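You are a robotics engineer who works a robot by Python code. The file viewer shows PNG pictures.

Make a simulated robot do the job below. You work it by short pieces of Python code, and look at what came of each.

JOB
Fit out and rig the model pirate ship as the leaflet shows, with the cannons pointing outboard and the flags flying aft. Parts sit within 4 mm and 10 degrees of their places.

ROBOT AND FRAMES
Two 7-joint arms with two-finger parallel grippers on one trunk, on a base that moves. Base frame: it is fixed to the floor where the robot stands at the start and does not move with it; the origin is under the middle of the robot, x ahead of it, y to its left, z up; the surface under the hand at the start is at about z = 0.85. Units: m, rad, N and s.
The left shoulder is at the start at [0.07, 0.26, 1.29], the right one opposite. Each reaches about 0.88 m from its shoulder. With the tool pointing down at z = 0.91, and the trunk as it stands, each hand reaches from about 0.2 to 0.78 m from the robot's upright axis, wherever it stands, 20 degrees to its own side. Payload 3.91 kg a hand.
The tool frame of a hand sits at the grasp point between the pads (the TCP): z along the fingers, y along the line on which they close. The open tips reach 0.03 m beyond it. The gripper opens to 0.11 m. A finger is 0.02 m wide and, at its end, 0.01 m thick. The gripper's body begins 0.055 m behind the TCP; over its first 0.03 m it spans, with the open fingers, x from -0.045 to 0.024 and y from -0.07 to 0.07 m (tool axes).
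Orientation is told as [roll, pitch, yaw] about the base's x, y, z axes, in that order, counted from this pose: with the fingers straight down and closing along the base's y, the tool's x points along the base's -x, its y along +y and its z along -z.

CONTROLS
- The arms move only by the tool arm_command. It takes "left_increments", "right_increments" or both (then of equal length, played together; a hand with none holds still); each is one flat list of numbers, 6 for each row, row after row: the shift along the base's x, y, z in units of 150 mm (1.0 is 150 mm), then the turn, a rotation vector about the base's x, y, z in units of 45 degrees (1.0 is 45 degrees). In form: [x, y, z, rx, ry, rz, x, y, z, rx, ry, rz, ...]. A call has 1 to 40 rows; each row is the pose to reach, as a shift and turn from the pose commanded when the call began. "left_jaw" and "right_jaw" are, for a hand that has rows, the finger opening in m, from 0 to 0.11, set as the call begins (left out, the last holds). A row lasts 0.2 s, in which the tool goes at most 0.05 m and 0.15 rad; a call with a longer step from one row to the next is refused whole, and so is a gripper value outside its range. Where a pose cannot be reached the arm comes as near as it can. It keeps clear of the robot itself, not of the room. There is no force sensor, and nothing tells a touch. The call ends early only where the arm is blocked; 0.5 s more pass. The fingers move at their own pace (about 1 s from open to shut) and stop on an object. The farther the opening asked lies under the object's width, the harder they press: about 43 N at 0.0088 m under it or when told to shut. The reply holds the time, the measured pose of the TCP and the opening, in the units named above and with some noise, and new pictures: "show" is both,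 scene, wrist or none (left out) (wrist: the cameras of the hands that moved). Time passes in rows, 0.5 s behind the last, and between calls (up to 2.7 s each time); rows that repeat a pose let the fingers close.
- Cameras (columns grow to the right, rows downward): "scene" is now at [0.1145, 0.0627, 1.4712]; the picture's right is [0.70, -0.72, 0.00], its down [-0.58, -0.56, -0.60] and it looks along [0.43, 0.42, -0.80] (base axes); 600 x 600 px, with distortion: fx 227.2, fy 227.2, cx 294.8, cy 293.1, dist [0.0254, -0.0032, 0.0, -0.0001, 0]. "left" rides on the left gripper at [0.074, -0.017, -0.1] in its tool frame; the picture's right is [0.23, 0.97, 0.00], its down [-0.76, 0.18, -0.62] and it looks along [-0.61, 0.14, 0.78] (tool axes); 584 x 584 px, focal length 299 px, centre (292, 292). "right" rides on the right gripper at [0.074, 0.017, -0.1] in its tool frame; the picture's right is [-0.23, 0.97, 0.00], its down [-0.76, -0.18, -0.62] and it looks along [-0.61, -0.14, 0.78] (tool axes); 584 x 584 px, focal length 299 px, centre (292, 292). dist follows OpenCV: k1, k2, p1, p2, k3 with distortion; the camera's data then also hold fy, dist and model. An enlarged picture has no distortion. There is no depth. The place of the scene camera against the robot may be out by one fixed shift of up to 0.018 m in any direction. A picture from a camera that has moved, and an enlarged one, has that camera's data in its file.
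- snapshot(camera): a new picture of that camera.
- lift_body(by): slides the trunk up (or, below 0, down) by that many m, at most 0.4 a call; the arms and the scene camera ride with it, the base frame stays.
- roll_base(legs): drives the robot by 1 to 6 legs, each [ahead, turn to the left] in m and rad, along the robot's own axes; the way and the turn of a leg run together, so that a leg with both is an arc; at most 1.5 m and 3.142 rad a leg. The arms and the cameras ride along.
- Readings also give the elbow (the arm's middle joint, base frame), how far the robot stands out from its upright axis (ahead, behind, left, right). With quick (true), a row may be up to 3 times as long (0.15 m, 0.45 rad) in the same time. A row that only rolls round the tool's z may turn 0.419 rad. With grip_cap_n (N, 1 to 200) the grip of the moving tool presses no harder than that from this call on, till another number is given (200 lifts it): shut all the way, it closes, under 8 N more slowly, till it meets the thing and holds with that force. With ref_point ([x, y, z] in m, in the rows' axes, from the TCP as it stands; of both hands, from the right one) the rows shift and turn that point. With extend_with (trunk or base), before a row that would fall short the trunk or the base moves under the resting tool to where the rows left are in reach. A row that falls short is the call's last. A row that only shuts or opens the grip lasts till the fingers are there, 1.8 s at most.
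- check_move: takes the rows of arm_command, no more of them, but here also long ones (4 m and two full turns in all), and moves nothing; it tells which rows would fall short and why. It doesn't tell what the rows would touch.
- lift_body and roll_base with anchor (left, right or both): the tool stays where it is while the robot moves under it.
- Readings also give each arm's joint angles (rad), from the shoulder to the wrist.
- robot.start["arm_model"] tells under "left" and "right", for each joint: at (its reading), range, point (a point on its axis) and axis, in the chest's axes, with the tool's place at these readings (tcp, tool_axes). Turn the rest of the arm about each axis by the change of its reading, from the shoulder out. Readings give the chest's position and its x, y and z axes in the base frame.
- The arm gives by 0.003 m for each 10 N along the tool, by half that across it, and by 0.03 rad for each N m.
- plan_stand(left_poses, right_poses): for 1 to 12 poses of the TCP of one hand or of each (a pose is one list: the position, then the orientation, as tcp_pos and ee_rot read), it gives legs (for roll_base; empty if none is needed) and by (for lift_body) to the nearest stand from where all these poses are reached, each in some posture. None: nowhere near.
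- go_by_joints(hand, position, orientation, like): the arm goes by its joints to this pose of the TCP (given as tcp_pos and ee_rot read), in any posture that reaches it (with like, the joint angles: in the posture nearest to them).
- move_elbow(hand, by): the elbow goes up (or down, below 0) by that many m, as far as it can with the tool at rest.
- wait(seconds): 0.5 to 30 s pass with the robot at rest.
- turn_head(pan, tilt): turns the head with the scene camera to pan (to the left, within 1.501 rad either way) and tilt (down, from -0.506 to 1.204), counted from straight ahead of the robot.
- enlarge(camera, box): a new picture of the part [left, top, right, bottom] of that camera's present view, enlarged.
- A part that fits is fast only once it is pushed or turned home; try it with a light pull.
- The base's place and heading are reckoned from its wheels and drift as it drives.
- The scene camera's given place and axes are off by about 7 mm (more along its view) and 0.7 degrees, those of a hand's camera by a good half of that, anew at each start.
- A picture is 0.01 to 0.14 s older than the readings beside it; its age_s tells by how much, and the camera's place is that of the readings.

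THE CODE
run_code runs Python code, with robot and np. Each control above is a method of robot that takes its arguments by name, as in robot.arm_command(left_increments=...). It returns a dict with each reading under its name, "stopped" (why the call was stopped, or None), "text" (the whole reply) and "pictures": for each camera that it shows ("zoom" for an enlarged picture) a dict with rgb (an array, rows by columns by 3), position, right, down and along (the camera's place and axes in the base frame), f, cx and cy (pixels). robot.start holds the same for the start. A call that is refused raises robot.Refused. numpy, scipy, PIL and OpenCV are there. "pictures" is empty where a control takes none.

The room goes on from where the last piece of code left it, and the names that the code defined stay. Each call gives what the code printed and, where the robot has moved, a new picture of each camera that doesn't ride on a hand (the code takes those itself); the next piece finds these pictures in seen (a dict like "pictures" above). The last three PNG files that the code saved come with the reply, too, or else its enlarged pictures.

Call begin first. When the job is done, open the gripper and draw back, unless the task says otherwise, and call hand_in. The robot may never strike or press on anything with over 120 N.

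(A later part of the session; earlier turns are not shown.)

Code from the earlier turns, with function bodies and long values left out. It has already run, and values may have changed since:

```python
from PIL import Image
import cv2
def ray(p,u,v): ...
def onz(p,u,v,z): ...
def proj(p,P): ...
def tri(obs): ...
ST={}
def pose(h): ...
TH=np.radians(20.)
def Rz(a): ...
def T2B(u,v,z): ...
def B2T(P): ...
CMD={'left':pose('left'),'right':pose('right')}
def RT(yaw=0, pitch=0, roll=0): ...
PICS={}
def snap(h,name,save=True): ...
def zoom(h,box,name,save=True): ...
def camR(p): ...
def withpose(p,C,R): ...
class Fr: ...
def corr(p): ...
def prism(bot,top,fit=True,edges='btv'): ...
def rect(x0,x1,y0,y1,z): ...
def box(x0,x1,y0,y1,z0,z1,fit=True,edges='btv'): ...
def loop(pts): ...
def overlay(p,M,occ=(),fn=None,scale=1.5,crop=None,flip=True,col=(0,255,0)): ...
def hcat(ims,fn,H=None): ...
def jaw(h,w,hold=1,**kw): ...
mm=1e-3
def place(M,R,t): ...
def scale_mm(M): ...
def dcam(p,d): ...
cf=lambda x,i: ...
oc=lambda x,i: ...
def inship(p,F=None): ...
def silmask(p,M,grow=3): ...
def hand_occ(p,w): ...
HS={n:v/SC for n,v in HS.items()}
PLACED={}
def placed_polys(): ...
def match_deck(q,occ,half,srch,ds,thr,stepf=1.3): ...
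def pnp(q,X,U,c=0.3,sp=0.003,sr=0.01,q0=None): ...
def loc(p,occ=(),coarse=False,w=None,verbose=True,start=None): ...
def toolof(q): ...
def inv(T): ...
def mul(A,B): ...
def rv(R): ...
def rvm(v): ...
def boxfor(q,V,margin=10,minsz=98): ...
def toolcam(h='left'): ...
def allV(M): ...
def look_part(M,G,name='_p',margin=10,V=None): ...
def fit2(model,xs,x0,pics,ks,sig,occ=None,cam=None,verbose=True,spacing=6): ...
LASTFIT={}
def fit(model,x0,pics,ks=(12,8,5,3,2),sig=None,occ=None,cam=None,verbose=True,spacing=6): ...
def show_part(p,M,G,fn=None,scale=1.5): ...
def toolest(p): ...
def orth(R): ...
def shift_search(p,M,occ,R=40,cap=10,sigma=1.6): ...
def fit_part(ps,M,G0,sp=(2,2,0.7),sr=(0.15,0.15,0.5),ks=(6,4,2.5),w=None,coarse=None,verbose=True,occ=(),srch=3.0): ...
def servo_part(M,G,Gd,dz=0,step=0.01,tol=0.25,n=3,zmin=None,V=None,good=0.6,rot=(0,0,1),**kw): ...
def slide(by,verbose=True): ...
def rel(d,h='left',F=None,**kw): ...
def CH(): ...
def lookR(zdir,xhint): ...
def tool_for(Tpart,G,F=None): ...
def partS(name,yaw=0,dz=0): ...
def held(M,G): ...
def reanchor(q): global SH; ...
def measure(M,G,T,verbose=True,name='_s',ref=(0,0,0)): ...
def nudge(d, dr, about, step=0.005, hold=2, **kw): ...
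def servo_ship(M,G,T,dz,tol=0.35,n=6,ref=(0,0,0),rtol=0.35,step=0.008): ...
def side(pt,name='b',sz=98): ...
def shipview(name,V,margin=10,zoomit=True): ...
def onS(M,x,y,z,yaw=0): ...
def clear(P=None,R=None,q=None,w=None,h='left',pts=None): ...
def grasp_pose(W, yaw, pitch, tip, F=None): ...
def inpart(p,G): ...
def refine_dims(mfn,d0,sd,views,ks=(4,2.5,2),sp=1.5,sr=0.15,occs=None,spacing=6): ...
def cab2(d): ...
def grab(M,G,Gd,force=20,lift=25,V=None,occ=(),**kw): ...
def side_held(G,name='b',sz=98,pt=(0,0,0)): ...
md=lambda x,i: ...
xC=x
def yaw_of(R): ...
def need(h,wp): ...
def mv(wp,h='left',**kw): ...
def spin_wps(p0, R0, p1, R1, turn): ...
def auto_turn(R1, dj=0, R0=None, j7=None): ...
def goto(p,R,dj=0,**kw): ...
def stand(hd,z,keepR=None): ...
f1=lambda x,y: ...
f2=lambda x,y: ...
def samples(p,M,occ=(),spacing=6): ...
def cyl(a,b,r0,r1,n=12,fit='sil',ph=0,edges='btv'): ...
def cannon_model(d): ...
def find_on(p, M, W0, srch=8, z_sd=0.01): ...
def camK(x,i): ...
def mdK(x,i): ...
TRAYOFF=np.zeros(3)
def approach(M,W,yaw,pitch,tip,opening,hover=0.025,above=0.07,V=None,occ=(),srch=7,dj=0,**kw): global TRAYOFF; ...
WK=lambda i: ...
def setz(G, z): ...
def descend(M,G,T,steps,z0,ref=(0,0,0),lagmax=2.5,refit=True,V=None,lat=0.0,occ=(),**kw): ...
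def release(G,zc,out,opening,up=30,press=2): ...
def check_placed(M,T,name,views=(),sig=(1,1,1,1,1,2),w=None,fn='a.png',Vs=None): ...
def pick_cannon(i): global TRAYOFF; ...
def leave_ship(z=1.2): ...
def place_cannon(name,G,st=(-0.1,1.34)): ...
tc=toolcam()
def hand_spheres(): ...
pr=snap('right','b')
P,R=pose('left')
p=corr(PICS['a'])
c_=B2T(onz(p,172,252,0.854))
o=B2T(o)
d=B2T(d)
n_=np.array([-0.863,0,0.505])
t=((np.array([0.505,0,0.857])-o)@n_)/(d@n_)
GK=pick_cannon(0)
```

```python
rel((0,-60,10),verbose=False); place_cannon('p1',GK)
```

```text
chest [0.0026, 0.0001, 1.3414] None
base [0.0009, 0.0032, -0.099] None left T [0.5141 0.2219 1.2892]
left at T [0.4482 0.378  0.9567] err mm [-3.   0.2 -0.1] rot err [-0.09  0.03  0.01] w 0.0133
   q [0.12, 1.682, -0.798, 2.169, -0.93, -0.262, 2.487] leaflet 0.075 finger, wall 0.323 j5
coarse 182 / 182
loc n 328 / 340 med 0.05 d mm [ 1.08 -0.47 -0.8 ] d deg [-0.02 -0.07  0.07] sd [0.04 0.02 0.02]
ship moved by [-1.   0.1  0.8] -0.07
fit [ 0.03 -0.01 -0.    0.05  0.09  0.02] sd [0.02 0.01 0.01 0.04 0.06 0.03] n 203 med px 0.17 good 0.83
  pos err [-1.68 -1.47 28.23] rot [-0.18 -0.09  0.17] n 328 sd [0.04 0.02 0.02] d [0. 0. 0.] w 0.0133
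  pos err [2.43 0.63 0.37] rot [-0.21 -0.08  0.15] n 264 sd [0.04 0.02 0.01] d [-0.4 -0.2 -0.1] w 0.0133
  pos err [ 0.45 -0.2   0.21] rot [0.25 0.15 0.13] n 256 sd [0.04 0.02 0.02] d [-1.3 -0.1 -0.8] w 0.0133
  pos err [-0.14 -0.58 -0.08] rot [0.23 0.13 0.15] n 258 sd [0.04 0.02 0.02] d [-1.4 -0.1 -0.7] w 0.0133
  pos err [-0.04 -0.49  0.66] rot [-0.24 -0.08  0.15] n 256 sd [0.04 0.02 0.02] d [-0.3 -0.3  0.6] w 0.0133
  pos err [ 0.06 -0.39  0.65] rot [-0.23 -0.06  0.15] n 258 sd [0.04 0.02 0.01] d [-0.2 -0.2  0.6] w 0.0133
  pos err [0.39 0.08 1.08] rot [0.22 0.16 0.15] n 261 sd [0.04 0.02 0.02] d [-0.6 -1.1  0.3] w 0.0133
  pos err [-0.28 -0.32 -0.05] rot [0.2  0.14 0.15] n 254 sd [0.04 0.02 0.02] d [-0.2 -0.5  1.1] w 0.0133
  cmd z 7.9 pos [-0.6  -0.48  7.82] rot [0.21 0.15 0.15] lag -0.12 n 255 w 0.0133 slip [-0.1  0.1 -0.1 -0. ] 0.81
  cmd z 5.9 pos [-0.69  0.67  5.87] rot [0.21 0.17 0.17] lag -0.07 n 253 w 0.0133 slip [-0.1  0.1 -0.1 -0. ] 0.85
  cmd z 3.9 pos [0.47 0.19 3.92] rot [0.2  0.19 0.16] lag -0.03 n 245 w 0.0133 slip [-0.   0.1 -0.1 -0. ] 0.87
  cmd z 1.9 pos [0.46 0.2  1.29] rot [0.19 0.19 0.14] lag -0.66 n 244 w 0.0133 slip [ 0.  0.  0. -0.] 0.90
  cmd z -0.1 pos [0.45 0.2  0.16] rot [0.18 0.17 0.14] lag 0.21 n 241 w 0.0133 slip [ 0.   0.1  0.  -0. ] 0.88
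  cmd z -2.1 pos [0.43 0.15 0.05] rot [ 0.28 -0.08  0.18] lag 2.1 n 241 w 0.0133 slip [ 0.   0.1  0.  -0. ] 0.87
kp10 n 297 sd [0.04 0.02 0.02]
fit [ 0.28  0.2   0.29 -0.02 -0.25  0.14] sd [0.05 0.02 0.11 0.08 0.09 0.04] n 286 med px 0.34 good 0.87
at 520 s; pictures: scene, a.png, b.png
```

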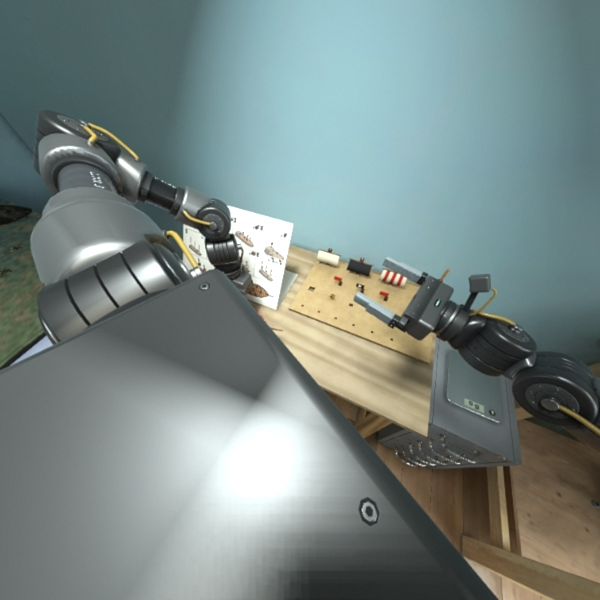

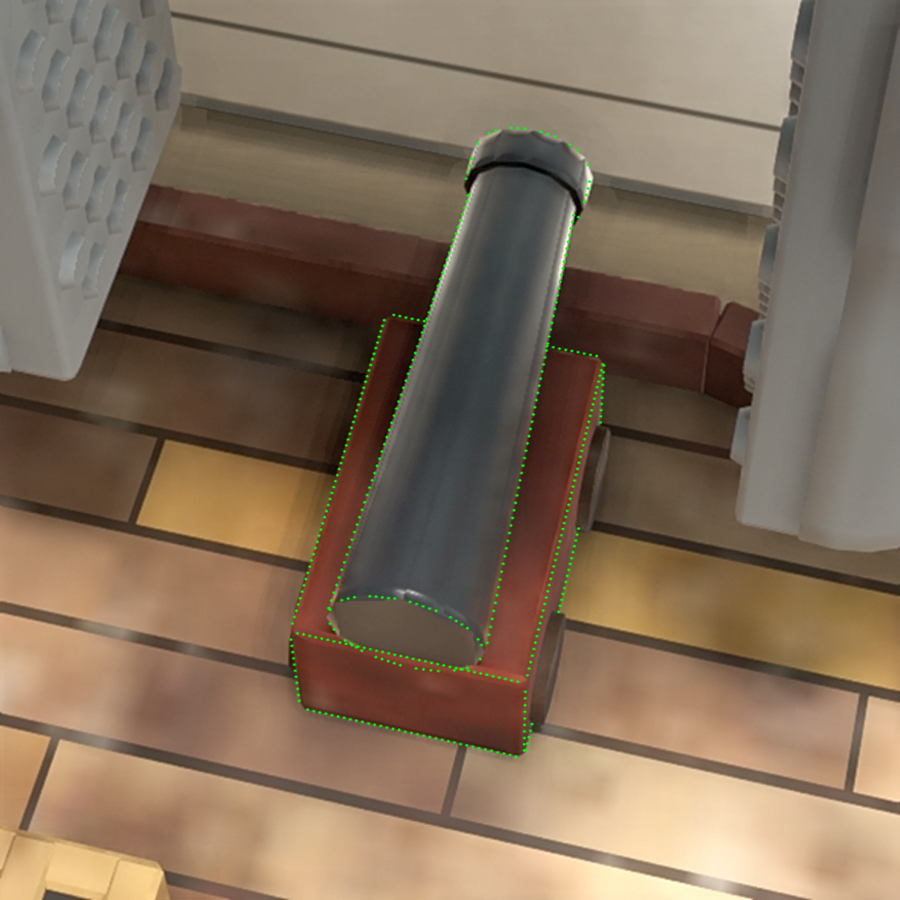

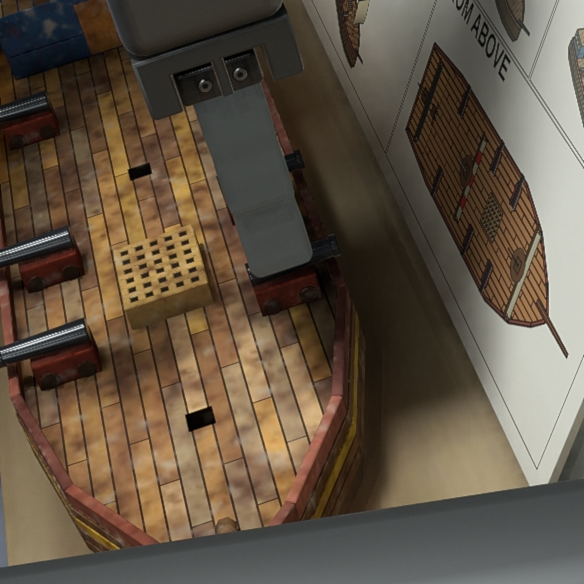

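```python
leave_ship(); stand(-0.72,1.24,RT(-140))
WZ=[]
for (u,v,z_,y,pi) in((0.64,0.11,0.95,-180,0),(0.64,0.09,0.95,-100,-10),(0.63,0.10,0.96,-20,-10)):
    goto(T2B(u,v,z_),RT(y,pi),hold=2,jaw=0.07); p=corr(snap('left','_s',save=False))
    WZ.append(corr(zoom('left',boxfor(p,[T2B(0.637,0.11,0.872)]),f'wz{len(WZ)}',save=False)))
hcat([overlay(z,None,scale=1.1,flip=False) for z in WZ],'a.png')
```

```text
base [0.0009, 0.0005, -0.727] None left T [ 0.5473 -0.1273  1.2904]
chest [0.0002, 0.0001, 1.2398] None
left at T [0.6412 0.1082 0.9505] err mm [ 1.2 -1.8  0.5] rot err [ 0.06 -0.06  0.09] w 0.0701
   q [0.424, 2.005, -1.084, 2.11, -0.852, 0.052, -0.25] leaflet 0.106 hand, wall 0.100 hand
left at T [0.6402 0.089  0.9503] err mm [ 0.2 -1.   0.3] rot err [-0.1   0.25  0.2 ] w 0.0701
   q [0.59, 2.014, -1.239, 2.08, -0.724, 0.143, 1.077] leaflet 0.062 hand, wall 0.143 hand
left at T [0.6299 0.1002 0.9604] err mm [-0.1  0.2  0.4] rot err [0.06 0.01 0.18] w 0.0701
   q [0.618, 2.042, -1.213, 2.267, -0.831, -0.171, 2.588] leaflet 0.109 hand, wall 0.186 hand
at 542 s; pictures: scene, a.png
```

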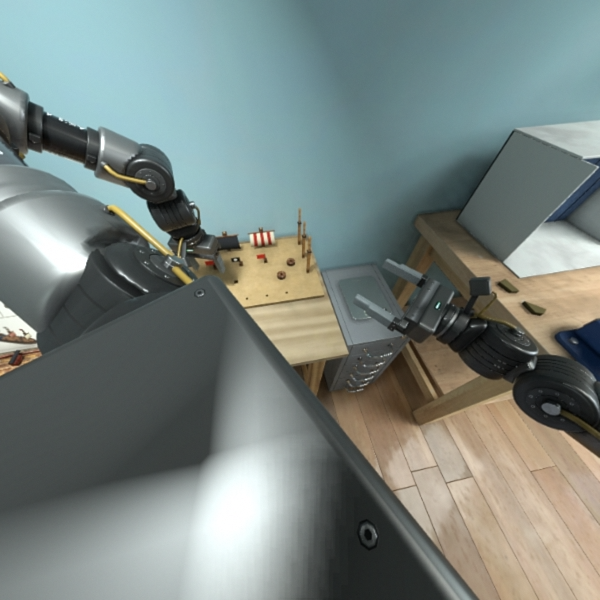

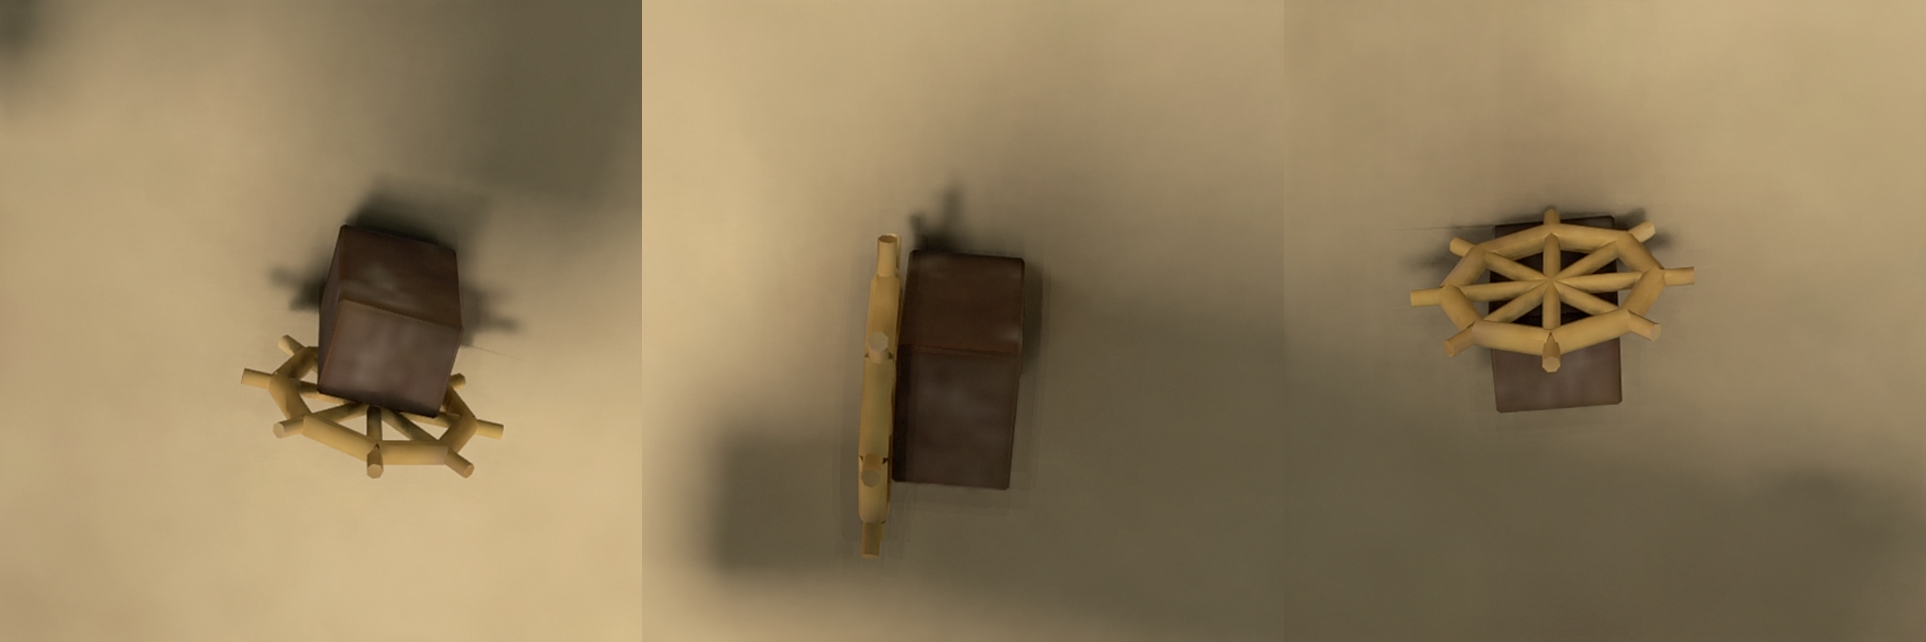

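```python
f=lambda k,x,y:(WZ[k],(x-642*k)/1.1,y/1.1)
for n,ob_ in(('+u+v top',[f(0,341,299),f(1,1021,356),f(2,1621,402)]),('+u-v top',[f(0,462,328),f(1,1008,488),f(2,1498,412)]),('+u+v bot',[f(0,342,225),f(1,1024,259)]),('-u-v top',[f(0,437,417),f(1,893,480)]),('spoke+v',[f(0,242,377),f(1,887,239),f(2,1693,275)]),('spoke-v',[f(0,503,432),f(1,870,556),f(2,1411,299)]),('spoke top',[f(0,375,471),f(1,871,478),f(2,1551,364)])):
    X,e=tri(ob_); print(n,np.round(B2T(X)*1e3,1),e)
```

```text
+u+v top [642.2 110.2 878. ] [[-9.9, -0.3], [2.6, 0.8], [-9.1, 0.4]]
+u-v top [642.1  98.5 878.1] [[-9.8, -1.1], [2.5, 2.1], [-8.1, -0.0]]
+u+v bot [641.7 109.3 858.6] [[-2.1, -3.0], [-2.7, 3.5]]
-u-v top [631.8  97.2 875.9] [[-1.5, -2.3], [-1.9, 2.5]]
spoke+v [630.9 117.5 875.5] [[-9.8, -0.5], [3.2, 3.0], [-8.4, -0.9]]
spoke-v [630.8  91.  876.2] [[-8.1, 4.9], [6.7, -6.9], [-12.6, 2.6]]
spoke top [631.  104.3 888.4] [[-10.6, -0.4], [3.7, 1.9], [-9.6, -0.3]]
at 542 s; pictures: none, as the robot has not moved
```

```python
def wheel_model(d):
    L,W,Hh,xw,zw,Rr,Rs,rr,rs=d; M=[box(-L/2,L/2,-W/2,W/2,0,Hh)]
    P=lambda r,k:np.array([xw,r*np.cos(k*np.pi/4),zw+r*np.sin(k*np.pi/4)])
    for k in range(8):
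        M.append(cyl(P(Rr,k),P(Rr,k+1),rr,rr,n=8,edges='v'))
        M.append(cyl(P(0,k),P(Rs,k),rs,rs,n=8,edges='vt',fit='out'))
    return scale_mm(M)
dW=[10,12,18,-6.3,15,10,13,1.2,0.85]
vs=[]
for z in WZ:
    W,sc=find_on(z,wheel_model(dW),(T2B(0.637,0.1043,0.862),Rz(TH)),srch=4); print(B2T(W[0]),sc); vs.append(inpart(z,W))
dW,vs=refine_dims(wheel_model,dW,[1,1,2,1,2,1,1,.3,.3],vs,ks=(10,6,4,2.5),sp=0.6,sr=0.1)
hcat([overlay(z,wheel_model(dW),scale=2,flip=False,crop=30) for z in vs],'a.png',700)
```

```text
[0.6385 0.1037 0.862 ] 0.6398141980171204
[0.637  0.1055 0.862 ] 0.7788875699043274
[0.6364 0.1054 0.862 ] 0.6653019189834595
dims [ 9.92 11.89 17.34 -6.19 14.73  9.48 13.23  1.17  0.76] sd [0.02 0.03 0.05 0.01 0.05 0.02 0.54 0.01 0.01] med 0.3 good 0.85
[[ 0.87  0.56  0.44 -0.07  0.07  0.09]
 [ 0.37 -0.23 -0.58  0.07  0.15  0.08]
 [ 0.28  0.04 -0.07 -0.07  0.09  0.12]]
at 542 s; pictures: none, as the robot has not moved
```

```python
def hcat(ims,fn,H=None):
    H=H or max(i.shape[0] for i in ims); H=int(min(H,1940/sum(i.shape[1]/i.shape[0] for i in ims)))
    o=np.hstack([cv2.resize(i,(int(i.shape[1]*H/i.shape[0]),H),interpolation=cv2.INTER_CUBIC) for i in ims]); Image.fromarray(o).save(fn)
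WHEEL=wheel_model(dW); WW=(T2B(0.6365,0.1048,0.862)-TRAYOFF,Rz(TH))
rel((0,0,20),verbose=False)
G,Gd,tg=approach(WHEEL,WW,180,0,(6.4,0,3),0.034,hover=0.032,ks=(8,5,3))
G=setz(G,mul(inv(pose('left')),WW)[0][2]*0.5+G[0][2]*0.5)
kw=dict(sp=(2,2,0.02),ks=(8,5,3),good=0.4)
G,p=servo_part(WHEEL,G,Gd,dz=0.008,n=1,zmin=tg[0][2]-0.0007,**kw)
G,p=servo_part(WHEEL,G,Gd,n=4,zmin=tg[0][2]-0.0007,tol=0.4,**kw); show_part(p,WHEEL,G,'b.png')
zs=[pose('left')[0][2],toolest('_p')[0][2],CMD['left'][0][2]]; print(zs)
```

```text
left at T [0.6446 0.1041 0.927 ] err mm [ 1.7 -0.7  0.5] rot err [ 0.06 -0.   -0.03] w 0.034
   q [0.407, 1.95, -1.098, 2.075, -0.834, 0.017, -0.26] leaflet 0.113 hand, wall 0.096 hand
fit [-0.54  0.26 -0.72  0.24 -0.18 -0.18] sd [0.08 0.02 0.13 0.06 0.07 0.07] n 327 med px 0.32 good 0.81
found at offset [-0.5  0.3 -0.7] score 0.76
fit [ 0.1   0.34  0.02  0.1  -0.21 -0.07] sd [0.02 0.01 0.02 0.05 0.06 0.06] n 382 med px 0.42 good 0.79
  part err [0.1  0.34 0.02] [ 0.1  -0.21 -0.07] tcp z 0.9025 cmd 0.9016
z limited 0.8936564138482667
fit [-0.37  0.11  0.02  0.15 -0.32 -0.14] sd [0.02 0.01 0.02 0.05 0.07 0.06] n 406 med px 0.47 good 0.78
  part err [-0.37  0.11  0.02] [ 0.15 -0.32 -0.14] tcp z 0.8947 cmd 0.8938
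[np.float64(0.8947), np.float64(0.8958538433995235), np.float64(0.8937999999999998)]
at 550 s; pictures: scene, a.png, b.png
```

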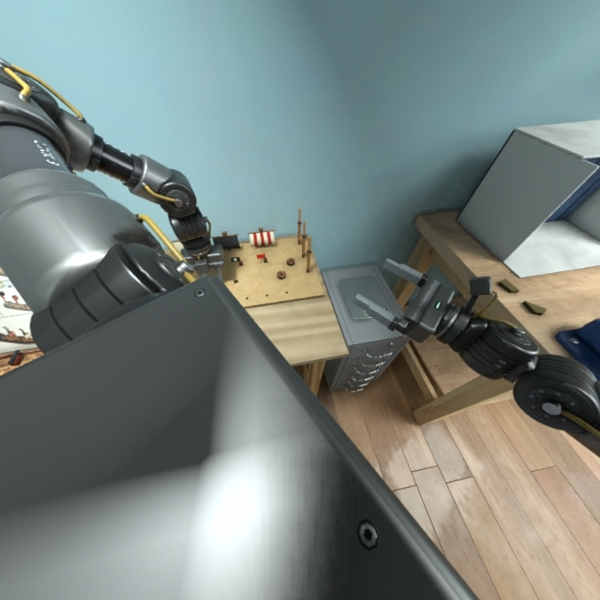

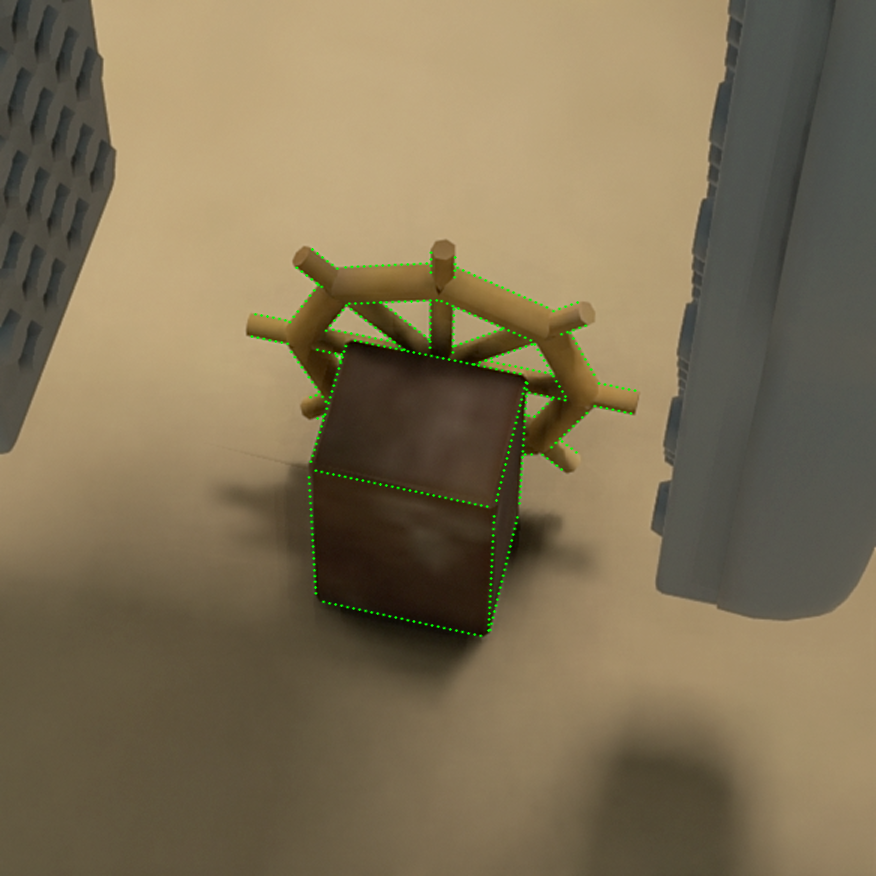

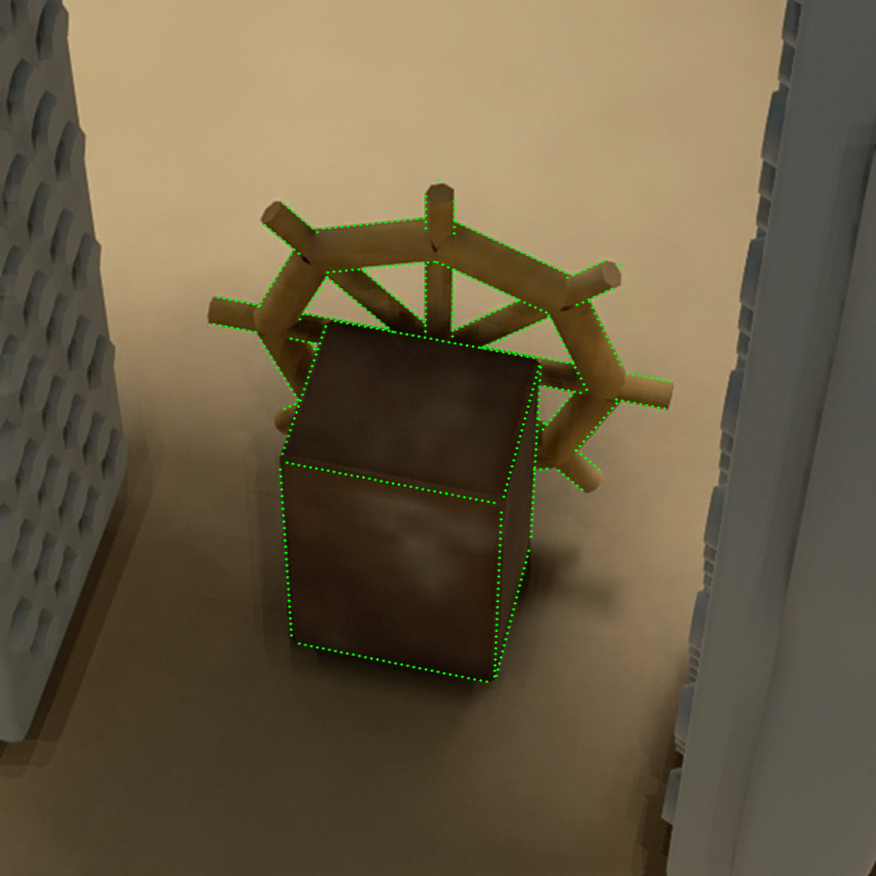

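```python
def inhand(M,G,zr,wz=0.4,V=None,occ=(),sr=(0.05,0.2,0.05),y0=0.05,fn='a.png'):
    p=look_part(M,G,V=V); ys=[];sc=[]; dd=[-1.5,-0.75,0,0.75,1.5]
    for dz in dd:
        Gt=fit_part(p,M,setz(G,zr+dz*mm),sp=(1,1,0.01),sr=sr,srch=2,ks=(8,5,3),verbose=False,occ=occ); ys.append(Gt[0][1]*1e3); sc.append(round(LASTFIT['med'],2))
    k=np.polyfit(dd,ys,1); zy=np.clip((y0-k[1])/k[0],-2,2)
    print('z read',round(zr*1e3,2),'centring',round(zy,2),'med',sc)
    G=fit_part(p,M,setz(G,zr+wz*zy*mm),sp=(1,1,0.01),sr=sr,srch=2,ks=(8,5,3),occ=occ); show_part(p,M,G,fn); print('G',G[0]*1e3,'w',ST['left_gripper_width'])
    return G
jaw('left',0.0,hold=6,grip_cap_n=20,verbose=False); zs.append(pose('left')[0][2]); Tg=pose('left'); Tg2=toolest(snap('left','_s',save=False))
rel((0,0,28),step=0.004,hold=2)
GW=inhand(WHEEL,(G[0],Gd[1]),np.mean(zs)-0.8625)
rel((0,0,40),hold=2); p=corr(snap('left','_s',save=False)); pz=corr(zoom('left',boxfor(p,[mul(Tg,GW)[0]]),'b'))
print('post was at',B2T(mul(Tg,GW)[0]),B2T(mul(Tg2,GW)[0]))
HOLE=lambda s:[loop(rect(-s/2*mm,s/2*mm,-s/2*mm,s/2*mm,0))]
W,sc=find_on(pz,HOLE(7),(np.r_[mul(Tg,GW)[0][:2],0.8622],Rz(TH))); print('hole',B2T(W[0]),sc)
F=CH(); goto(F.w([0.37,0.42,1.19]),RT(-205),hold=2)
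z=side_held(GW,'c')
```

```text
left at T [0.6421 0.1058 0.9228] err mm [ 1.1 -0.3  1. ] rot err [-0.06  0.   -0.03] w 0.0115
z read 32.24 centring -0.41 med [0.54, 0.44, 0.39, 0.89, 0.71]
fit [-0.06 -0.29  0.    0.    0.02 -0.  ] sd [0.02 0.02 0.01 0.05 0.07 0.05] n 126 med px 0.32 good 0.86
G [-6.5612  0.1228 32.075 ] w 0.0115
left at T [0.6445 0.1055 0.9621] err mm [ 3.5 -0.5  0.3] rot err [-0.06  0.    0.02] w 0.0115
post was at [0.6356 0.1045 0.8625] [0.6376 0.105  0.8617]
hole [0.6361 0.1058 0.8622] 0.9999987483024597
left at T [ 0.549  -0.1277  1.1904] err mm [ 1.2 -0.7  0.4] rot err [0.2  0.03 0.04] w 0.0115
   q [-0.164, 2.375, 0.305, 2.196, -1.082, 0.653, 0.059] leaflet 0.372 elbow, wall 0.191 hand
at 559 s; pictures: scene, a.png, b.png, c.png
```

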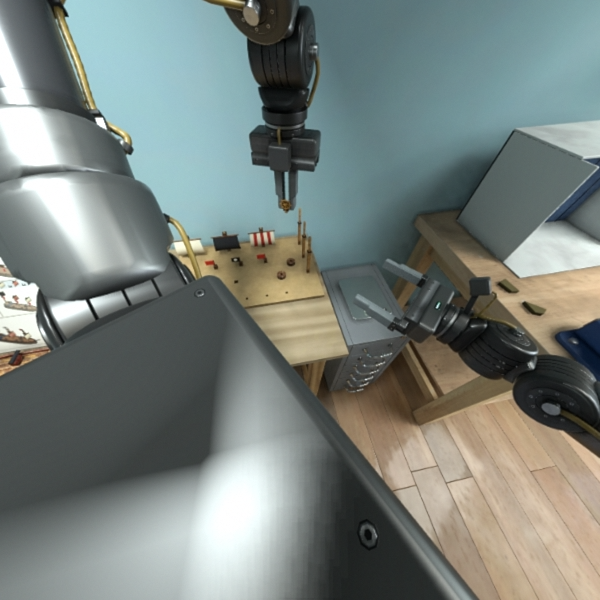

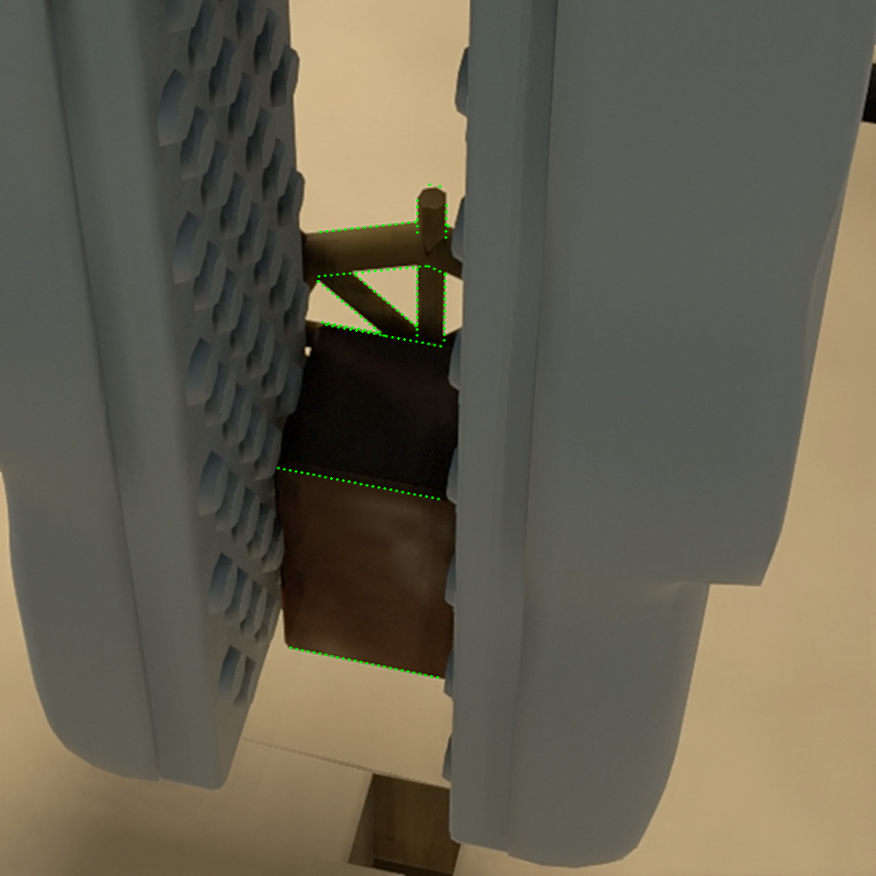

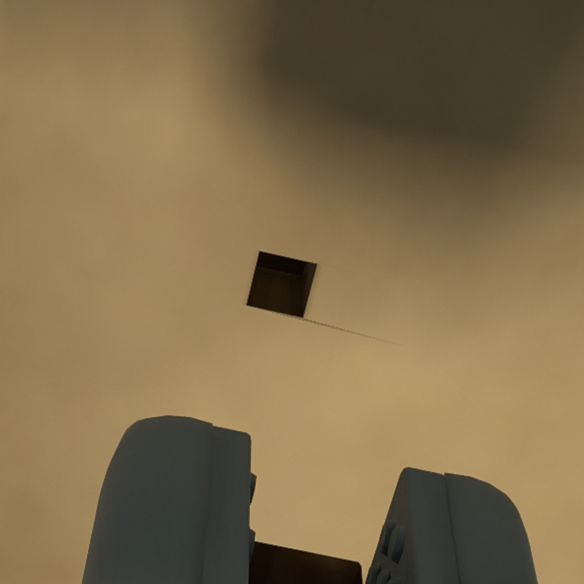

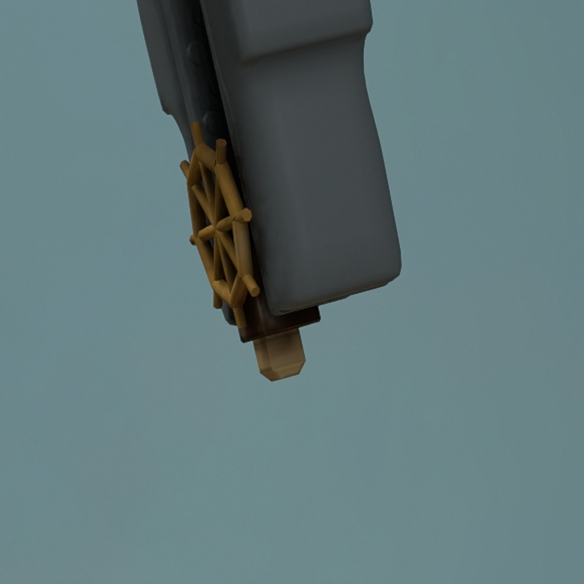

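```python
stand(-0.1,1.34)
T=partS('wheel',90)
goto(*tool_for(partS('wheel',90,0.12),GW),dj=-0.9,verbose=False); mv([tool_for(partS('wheel',90,0.04),GW)],hold=2)
p=snap('left','b'); q=loc(p,held(WHEEL,GW),coarse=True); reanchor(q)
p=look_part(WHEEL,GW); GW=fit_part(p,WHEEL,GW,sp=(1,1,0.01),sr=(0.05,0.2,0.05),srch=1,ks=(8,5,3))
e,er,q=servo_ship(WHEEL,GW,T,14,tol=0.5,n=3)
CABS=onS(cab2(xC[4:11]),*xC[:4])
z=zoom('left',boxfor(q,allV(CABS)),'_z',save=False); z=withpose(z,q['position'],camR(q))
Rt=toolof(q); oc=hand_occ(z,ST['left_gripper_width'])+place(held(WHEEL,GW),Rt[1],Rt[0])
x=fit(lambda x,i:place(CABS,np.eye(3),np.array(x)*mm),[0,0,0],[z],ks=(6,3,2),sig=[1,1,0.01],occ=lambda x,i:oc)
overlay(z,CABS,oc,fn='a.png'); side(HS['wheel'],'c');
```

```text
chest [0.002, 0.0003, 1.34] None
base [0.0006, -0.0003, -0.097] None left T [0.5175 0.2177 1.2899]
left at T [0.4043 0.6154 0.9915] err mm [-1.3  2.6  0.8] rot err [0.09 0.12 0.04] w 0.0115
   q [0.801, 2.005, -1.709, 1.705, -0.689, 0.192, 0.227] leaflet 0.116 finger, wall 0.382 hand
coarse 2 / 2
loc n 16 / 16 med 0.062 d mm [-0.85 -0.92  0.59] d deg [ 0.06  0.12 -0.08] sd [1.23 0.46 1.56]
ship moved by [ 0.7  1.3 -0.6] 0.08
fit [-0.03 -0.01  0.    0.    0.06 -0.01] sd [0.02 0.02 0.01 0.05 0.07 0.05] n 126 med px 0.36 good 0.86
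  pos err [-1.93  1.89 26.81] rot [ 0.09  0.   -0.02] n 16 sd [0.58 0.28 0.82] d [-0.4  0.  -0.2] w 0.0115
loc: too few 3
Traceback (most recent call last):
  File "code91", line 7, in <module>
    e,er,q=servo_ship(WHEEL,GW,T,14,tol=0.5,n=3)
           ~~~~~~~~~~^^^^^^^^^^^^^^^^^^^^^^^^^^^
  File "code51", line 22, in servo_ship
    e,er,q=measure(M,G,Tt,ref=ref)
           ~~~~~~~^^^^^^^^^^^^^^^^
  File "code51", line 4, in measure
    if q['n']<12: raise RuntimeError('no fix')
                  ^^^^^^^^^^^^^^^^^^^^^^^^^^^^
RuntimeError: no fix
at 571 s; pictures: scene, b.png
```

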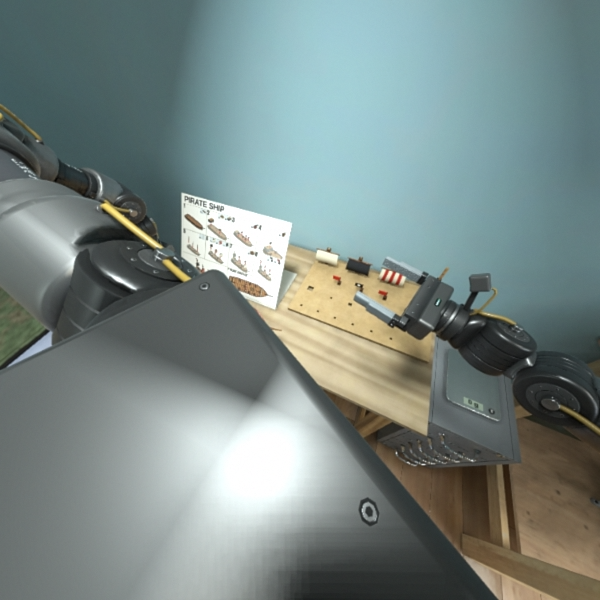

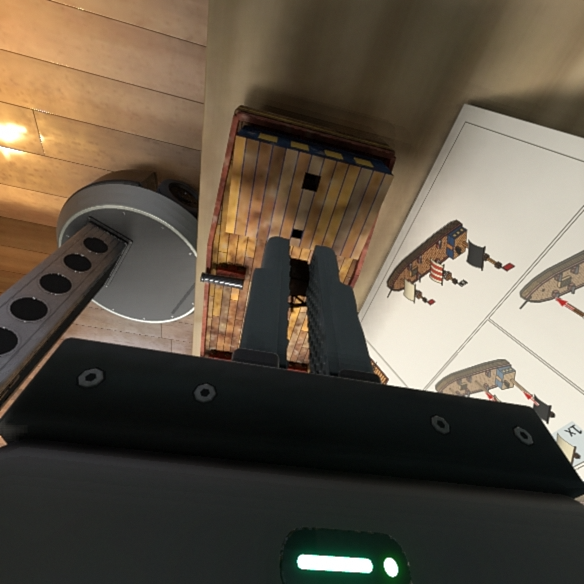

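```python
CABS=onS(cab2(xC[4:11]),*xC[:4]); CABT=[prism(CABS[0].V[:4],CABS[0].V[4:],True,'t')]+CABS[1:]
def loc_model(p,Ms,occ=(),srch=3,start=None,sp=2,sr=0.12,show=None,ks=(6,3,2),V=None):
    q0=inship(corr(p)); q=start or q0
    z=zoom('left',boxfor(q,allV(Ms) if V is None else V,14),'_z',save=False); z=withpose(z,q['position'],camR(q))
    Rt=toolof(q); oc=hand_occ(z,ST['left_gripper_width'])+place(occ,Rt[1],Rt[0])
    c=allV(Ms).mean(0); u0=proj(z,c)[0]; J=np.array([proj(z,c+e*mm)[0]-u0 for e in np.eye(3)[:2]]).T
    s,sc=shift_search(z,Ms,oc,R=int(min(90,srch*np.linalg.norm(J,axis=0).max()))); d=-np.linalg.solve(J,s)
    cam=lambda x,i:dcam(z,x)
    def occf(x,i):
        Rt=toolof(cam(x,i)); return hand_occ(cam(x,i),ST['left_gripper_width'])+place(occ,Rt[1],Rt[0])
    x=fit2(lambda x,i:Ms,[d[0],d[1],0,0,0,0],[0]*6,[z],ks,[sp,sp,sp,sr,sr,sr*2],occ=occf,cam=cam,verbose=False)
    o=dcam(q,x); o['q0']=q0; o['n']=int(LASTFIT['n']*LASTFIT['good']) if LASTFIT['good']>0.6 else 0; o['cov']=np.diag(LASTFIT['sd']**2)
    if show: overlay(cam(x,0),Ms,occf(x,0),fn=show)
    return o
LOC=[None]
def measure(M,G,T,verbose=True,name='_s',ref=(0,0,0)):
    p=snap('left',name,save=False); q=loc(p,held(M,G),verbose=False) if LOC[0] is None else LOC[0](p,held(M,G))
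    if q['n']<12: raise RuntimeError('no fix')
    Pp=mul(toolof(q),G); ref=np.array(ref,float)
    e=(Pp[0]+Pp[1]@ref-T[0]-T[1]@ref)*1e3; er=rv(Pp[1]@T[1].T)
    if verbose: print('  pos err',np.round(e,2),'rot',np.round(er,2),'n',q['n'],'sd',np.round(np.sqrt(np.diag(q['cov']))[:3],2),'d',np.round((q['position']-q['q0']['position'])*1e3,1),'w',ST['left_gripper_width'])
    return e,er,q
LOC[0]=lambda p,occ:loc_model(p,CABT,occ,show='a.png')
e,er,q=measure(WHEEL,GW,T); print(LASTFIT); side(HS['wheel'],'c');
```

```text
pos err [ 0.87 -0.04 13.8 ] rot [ 0.08 -0.    0.01] n 211 sd [0.21 0.17 0.12] d [-1.  -0.2 -0.1] w 0.0115
{'n': 212, 'med': 0.1121523274297862, 'sd': array([0.2136, 0.1695, 0.1167, 0.0706, 0.0726, 0.0315]), 'x': array([-1.0355, -0.1801, -0.1278,  0.0316, -0.0354,  0.1444]), 'good': 0.9952830188679245, 'score': 0.8080630898475647, 'off': array([-0.0006,  0.0001, -0.0007])}
at 571 s; pictures: a.png, c.png
```

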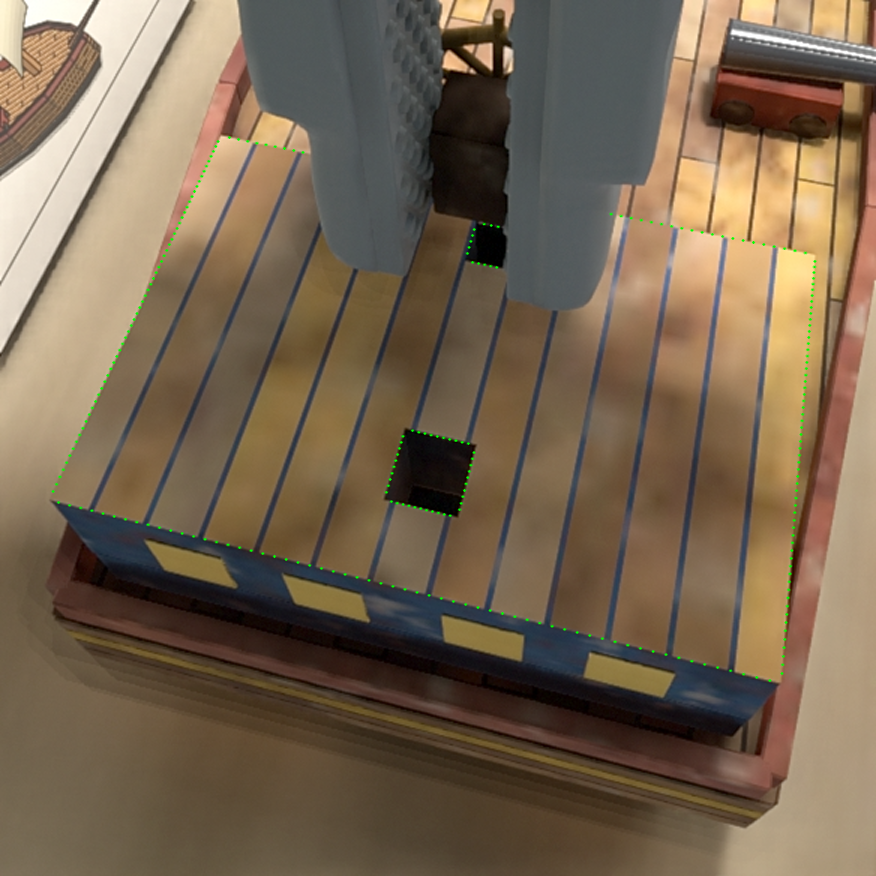

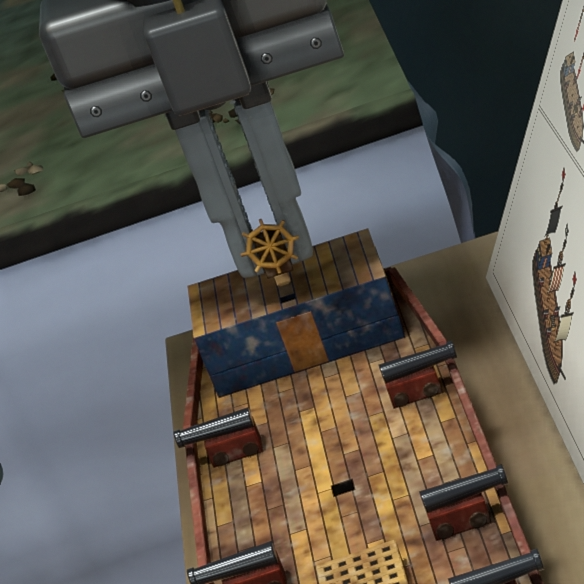

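```python
e,er,q=servo_ship(WHEEL,GW,T,11,tol=0.33,n=6)
assert np.abs(e[:2]).max()<0.6
GW,zc,out=descend(WHEEL,GW,T,[3,2,2,2,2,2],11+e[2],lat=0.7)
if out[0][2]<1.0:
    release(GW,zc,out,0.034,up=35)
    p=snap('left','_s',save=False); q=LOC[0](p,()); z=zoom('left',boxfor(q,allV(place(WHEEL,T[1],T[0]))),'_z',save=False); z=withpose(z,q['position'],camR(q))
    md=lambda x,i:place(WHEEL,rvm(x[3:6])@T[1],T[0]+np.array(x[:3])*mm)
    x=fit(md,[0]*6,[z],ks=(10,6,3,2),sig=(1,1,0.3,1,1,2),occ=lambda x,i:hand_occ(z,0.034)); overlay(z,md(x,0),fn='b.png')
side(HS['wheel'],'c');
```

```text
pos err [ 0.87 -0.04  2.8 ] rot [ 0.08 -0.    0.01] n 211 sd [0.21 0.17 0.12] d [-1.  -0.2 -0.1] w 0.0115
  pos err [ 0.35 -0.69 -0.41] rot [ 0.06 -0.04 -0.01] n 195 sd [0.21 0.17 0.12] d [-0.8  0.1  0.8] w 0.0115
  pos err [ 0.12 -0.61 -0.2 ] rot [ 0.07 -0.03  0.  ] n 197 sd [0.21 0.17 0.12] d [-0.8  0.1  0.9] w 0.0115
  pos err [ 0.09 -0.56 -0.2 ] rot [ 0.07 -0.03  0.  ] n 196 sd [0.21 0.17 0.12] d [-0.7  0.1  0.9] w 0.0115
  pos err [ 0.13 -0.58 -0.23] rot [ 0.07 -0.03  0.  ] n 198 sd [0.21 0.17 0.12] d [-0.8  0.1  0.8] w 0.0115
  pos err [ 0.11 -0.57 -0.24] rot [ 0.07 -0.03  0.  ] n 197 sd [0.21 0.17 0.12] d [-0.8  0.1  0.8] w 0.0115
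  pos err [-0.03  0.54 -0.56] rot [ 0.07 -0.01 -0.01] n 195 sd [0.21 0.17 0.12] d [-0.7  0.3  1.1] w 0.0115
  cmd z 7.4 pos [-0.51  0.43  7.23] rot [ 0.06  0.04 -0.02] lag -0.21 n 195 w 0.0115 slip [-0.1  0.2 -0.2 -0.5] 0.86
  cmd z 5.4 pos [ 0.11 -0.02  5.33] rot [ 0.07  0.01 -0.  ] lag -0.11 n 192 w 0.0115 slip [-0.1  0.2 -0.2 -0.5] 0.84
  cmd z 3.4 pos [0.26 0.43 3.47] rot [ 0.09  0.04 -0.04] lag 0.03 n 191 w 0.0115 slip [-0.1  0.1 -0.2 -0.3] 0.82
  cmd z 1.4 pos [-0.23  0.42  2.2 ] rot [ 0.11 -0.04 -0.07] lag 0.77 n 191 w 0.0115 slip [-0.1  0.1 -0.2 -0.3] 0.85
  cmd z -0.6 pos [ 0.09  0.49 -0.03] rot [-0.13 -0.05 -0.07] lag 0.53 n 194 w 0.0115 slip [-0.   0.  -0.1 -0.1] 0.82
  cmd z -2.6 pos [-0.04  0.46 -0.03] rot [-0.03 -0.13 -0.05] lag 2.54 n 194 w 0.0115 slip [-0.   0.1 -0.  -0.1] 0.82
  blocked
fit [ 0.06  0.6  -0.04  0.18  0.16 -0.78] sd [0.02 0.08 0.14 0.09 0.08 0.08] n 307 med px 0.31 good 0.81
at 585 s; pictures: scene, a.png, b.png, c.png
```

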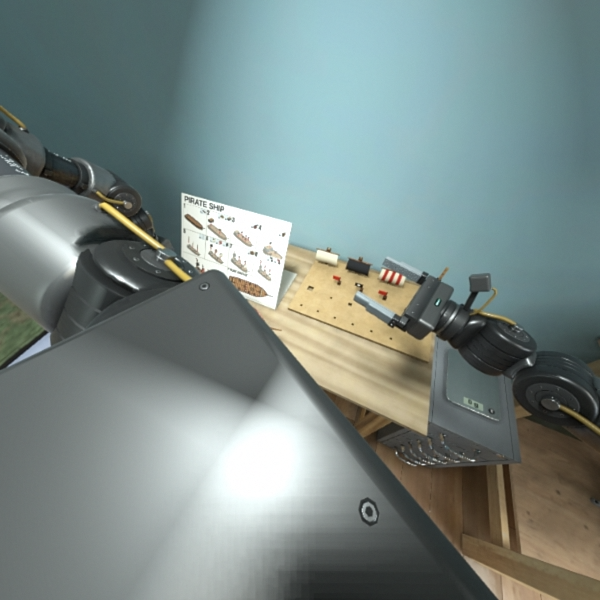

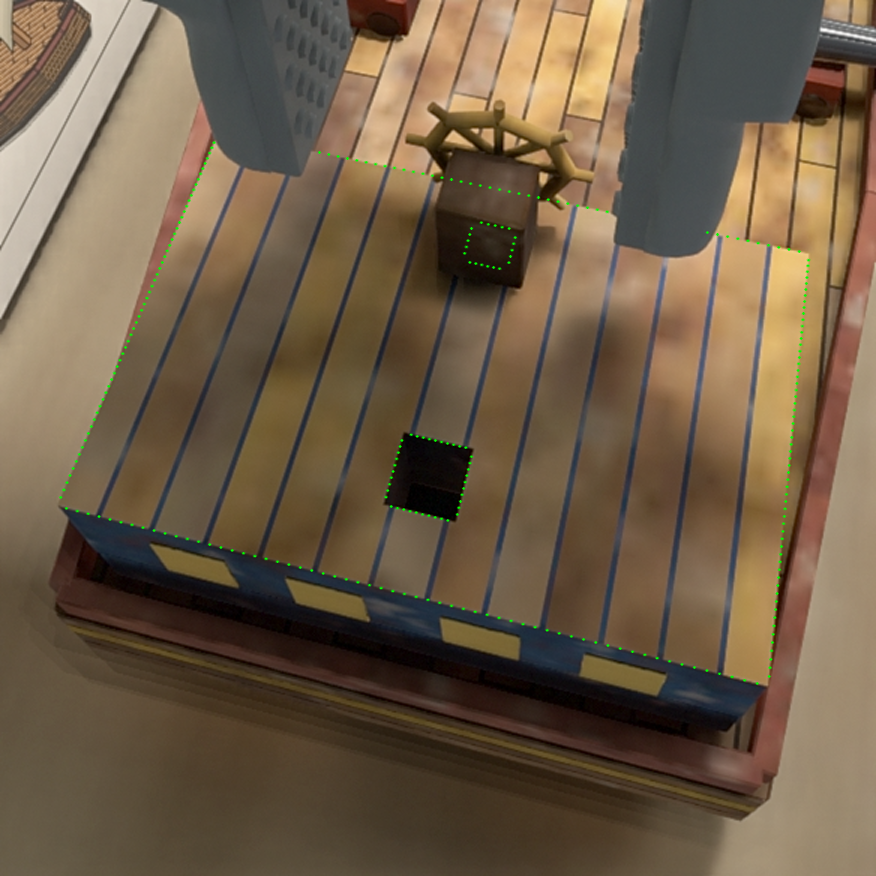

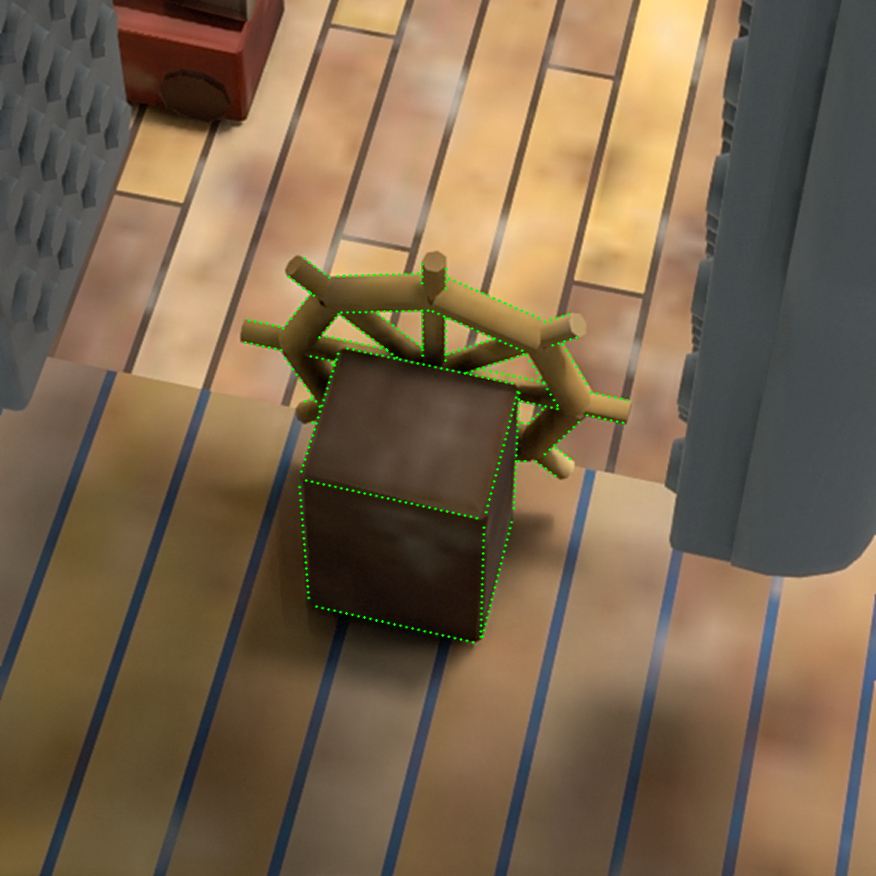

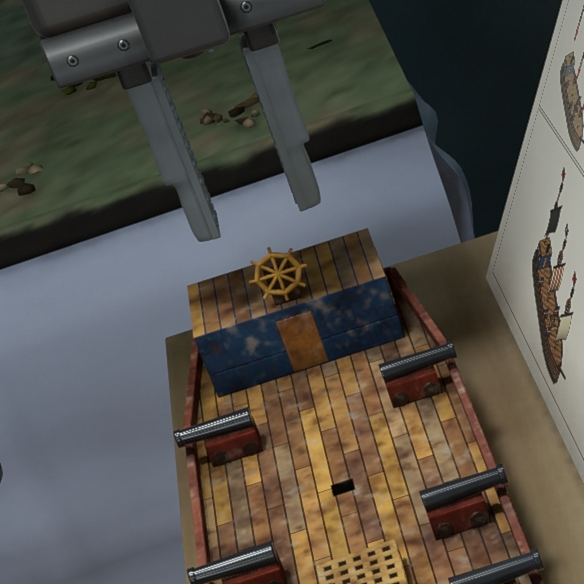

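```python
LOC[0]=None
PLACED['wheel']=place(scale_mm([box(-14,14,-8,6,0,29)]),np.eye(3),HS['wheel'])
leave_ship(); stand(-0.72,1.24,RT(-90))
goto(T2B(0.68,-0.17,1.10),RT(-70,-15),hold=2,jaw=0.11); pA=corr(snap('left','mA'))
goto(T2B(0.67,-0.10,1.04),RT(-110,-25),hold=2); pB=corr(snap('left','mB'))
goto(T2B(0.70,0.0,1.0),RT(-65,-20),hold=2); pC=corr(snap('left','mC'))
```

```text
base [0.0023, -0.0021, -0.724] None left T [ 0.5461 -0.122   1.2888]
chest [0.001, 0.0003, 1.2396] None
left at T [ 0.683  -0.1709  1.1008] err mm [ 3.  -0.9  0.8] rot err [ 0.12 -0.02 -0.06] w 0.1099
   q [-0.403, 2.135, 0.243, 1.897, -0.941, 0.29, 2.098] leaflet 0.276 elbow, wall 0.096 finger
left at T [ 0.6707 -0.0985  1.0388] err mm [ 0.7  1.5 -1.2] rot err [-0.2  -0.09  0.  ] w 0.1099
   q [0.101, 1.806, -0.248, 1.899, -0.956, 0.382, 1.14] leaflet 0.150 elbow, wall 0.094 hand
left at T [0.7034 0.0009 0.9988] err mm [ 3.4  0.9 -1.2] rot err [-0.12  0.    0.12] w 0.1099
   q [0.459, 1.965, -0.897, 2.03, -0.714, 0.075, 1.789] leaflet 0.155 hand, wall 0.076 finger
at 602 s; pictures: scene, mA.png, mB.png, mC.png
```

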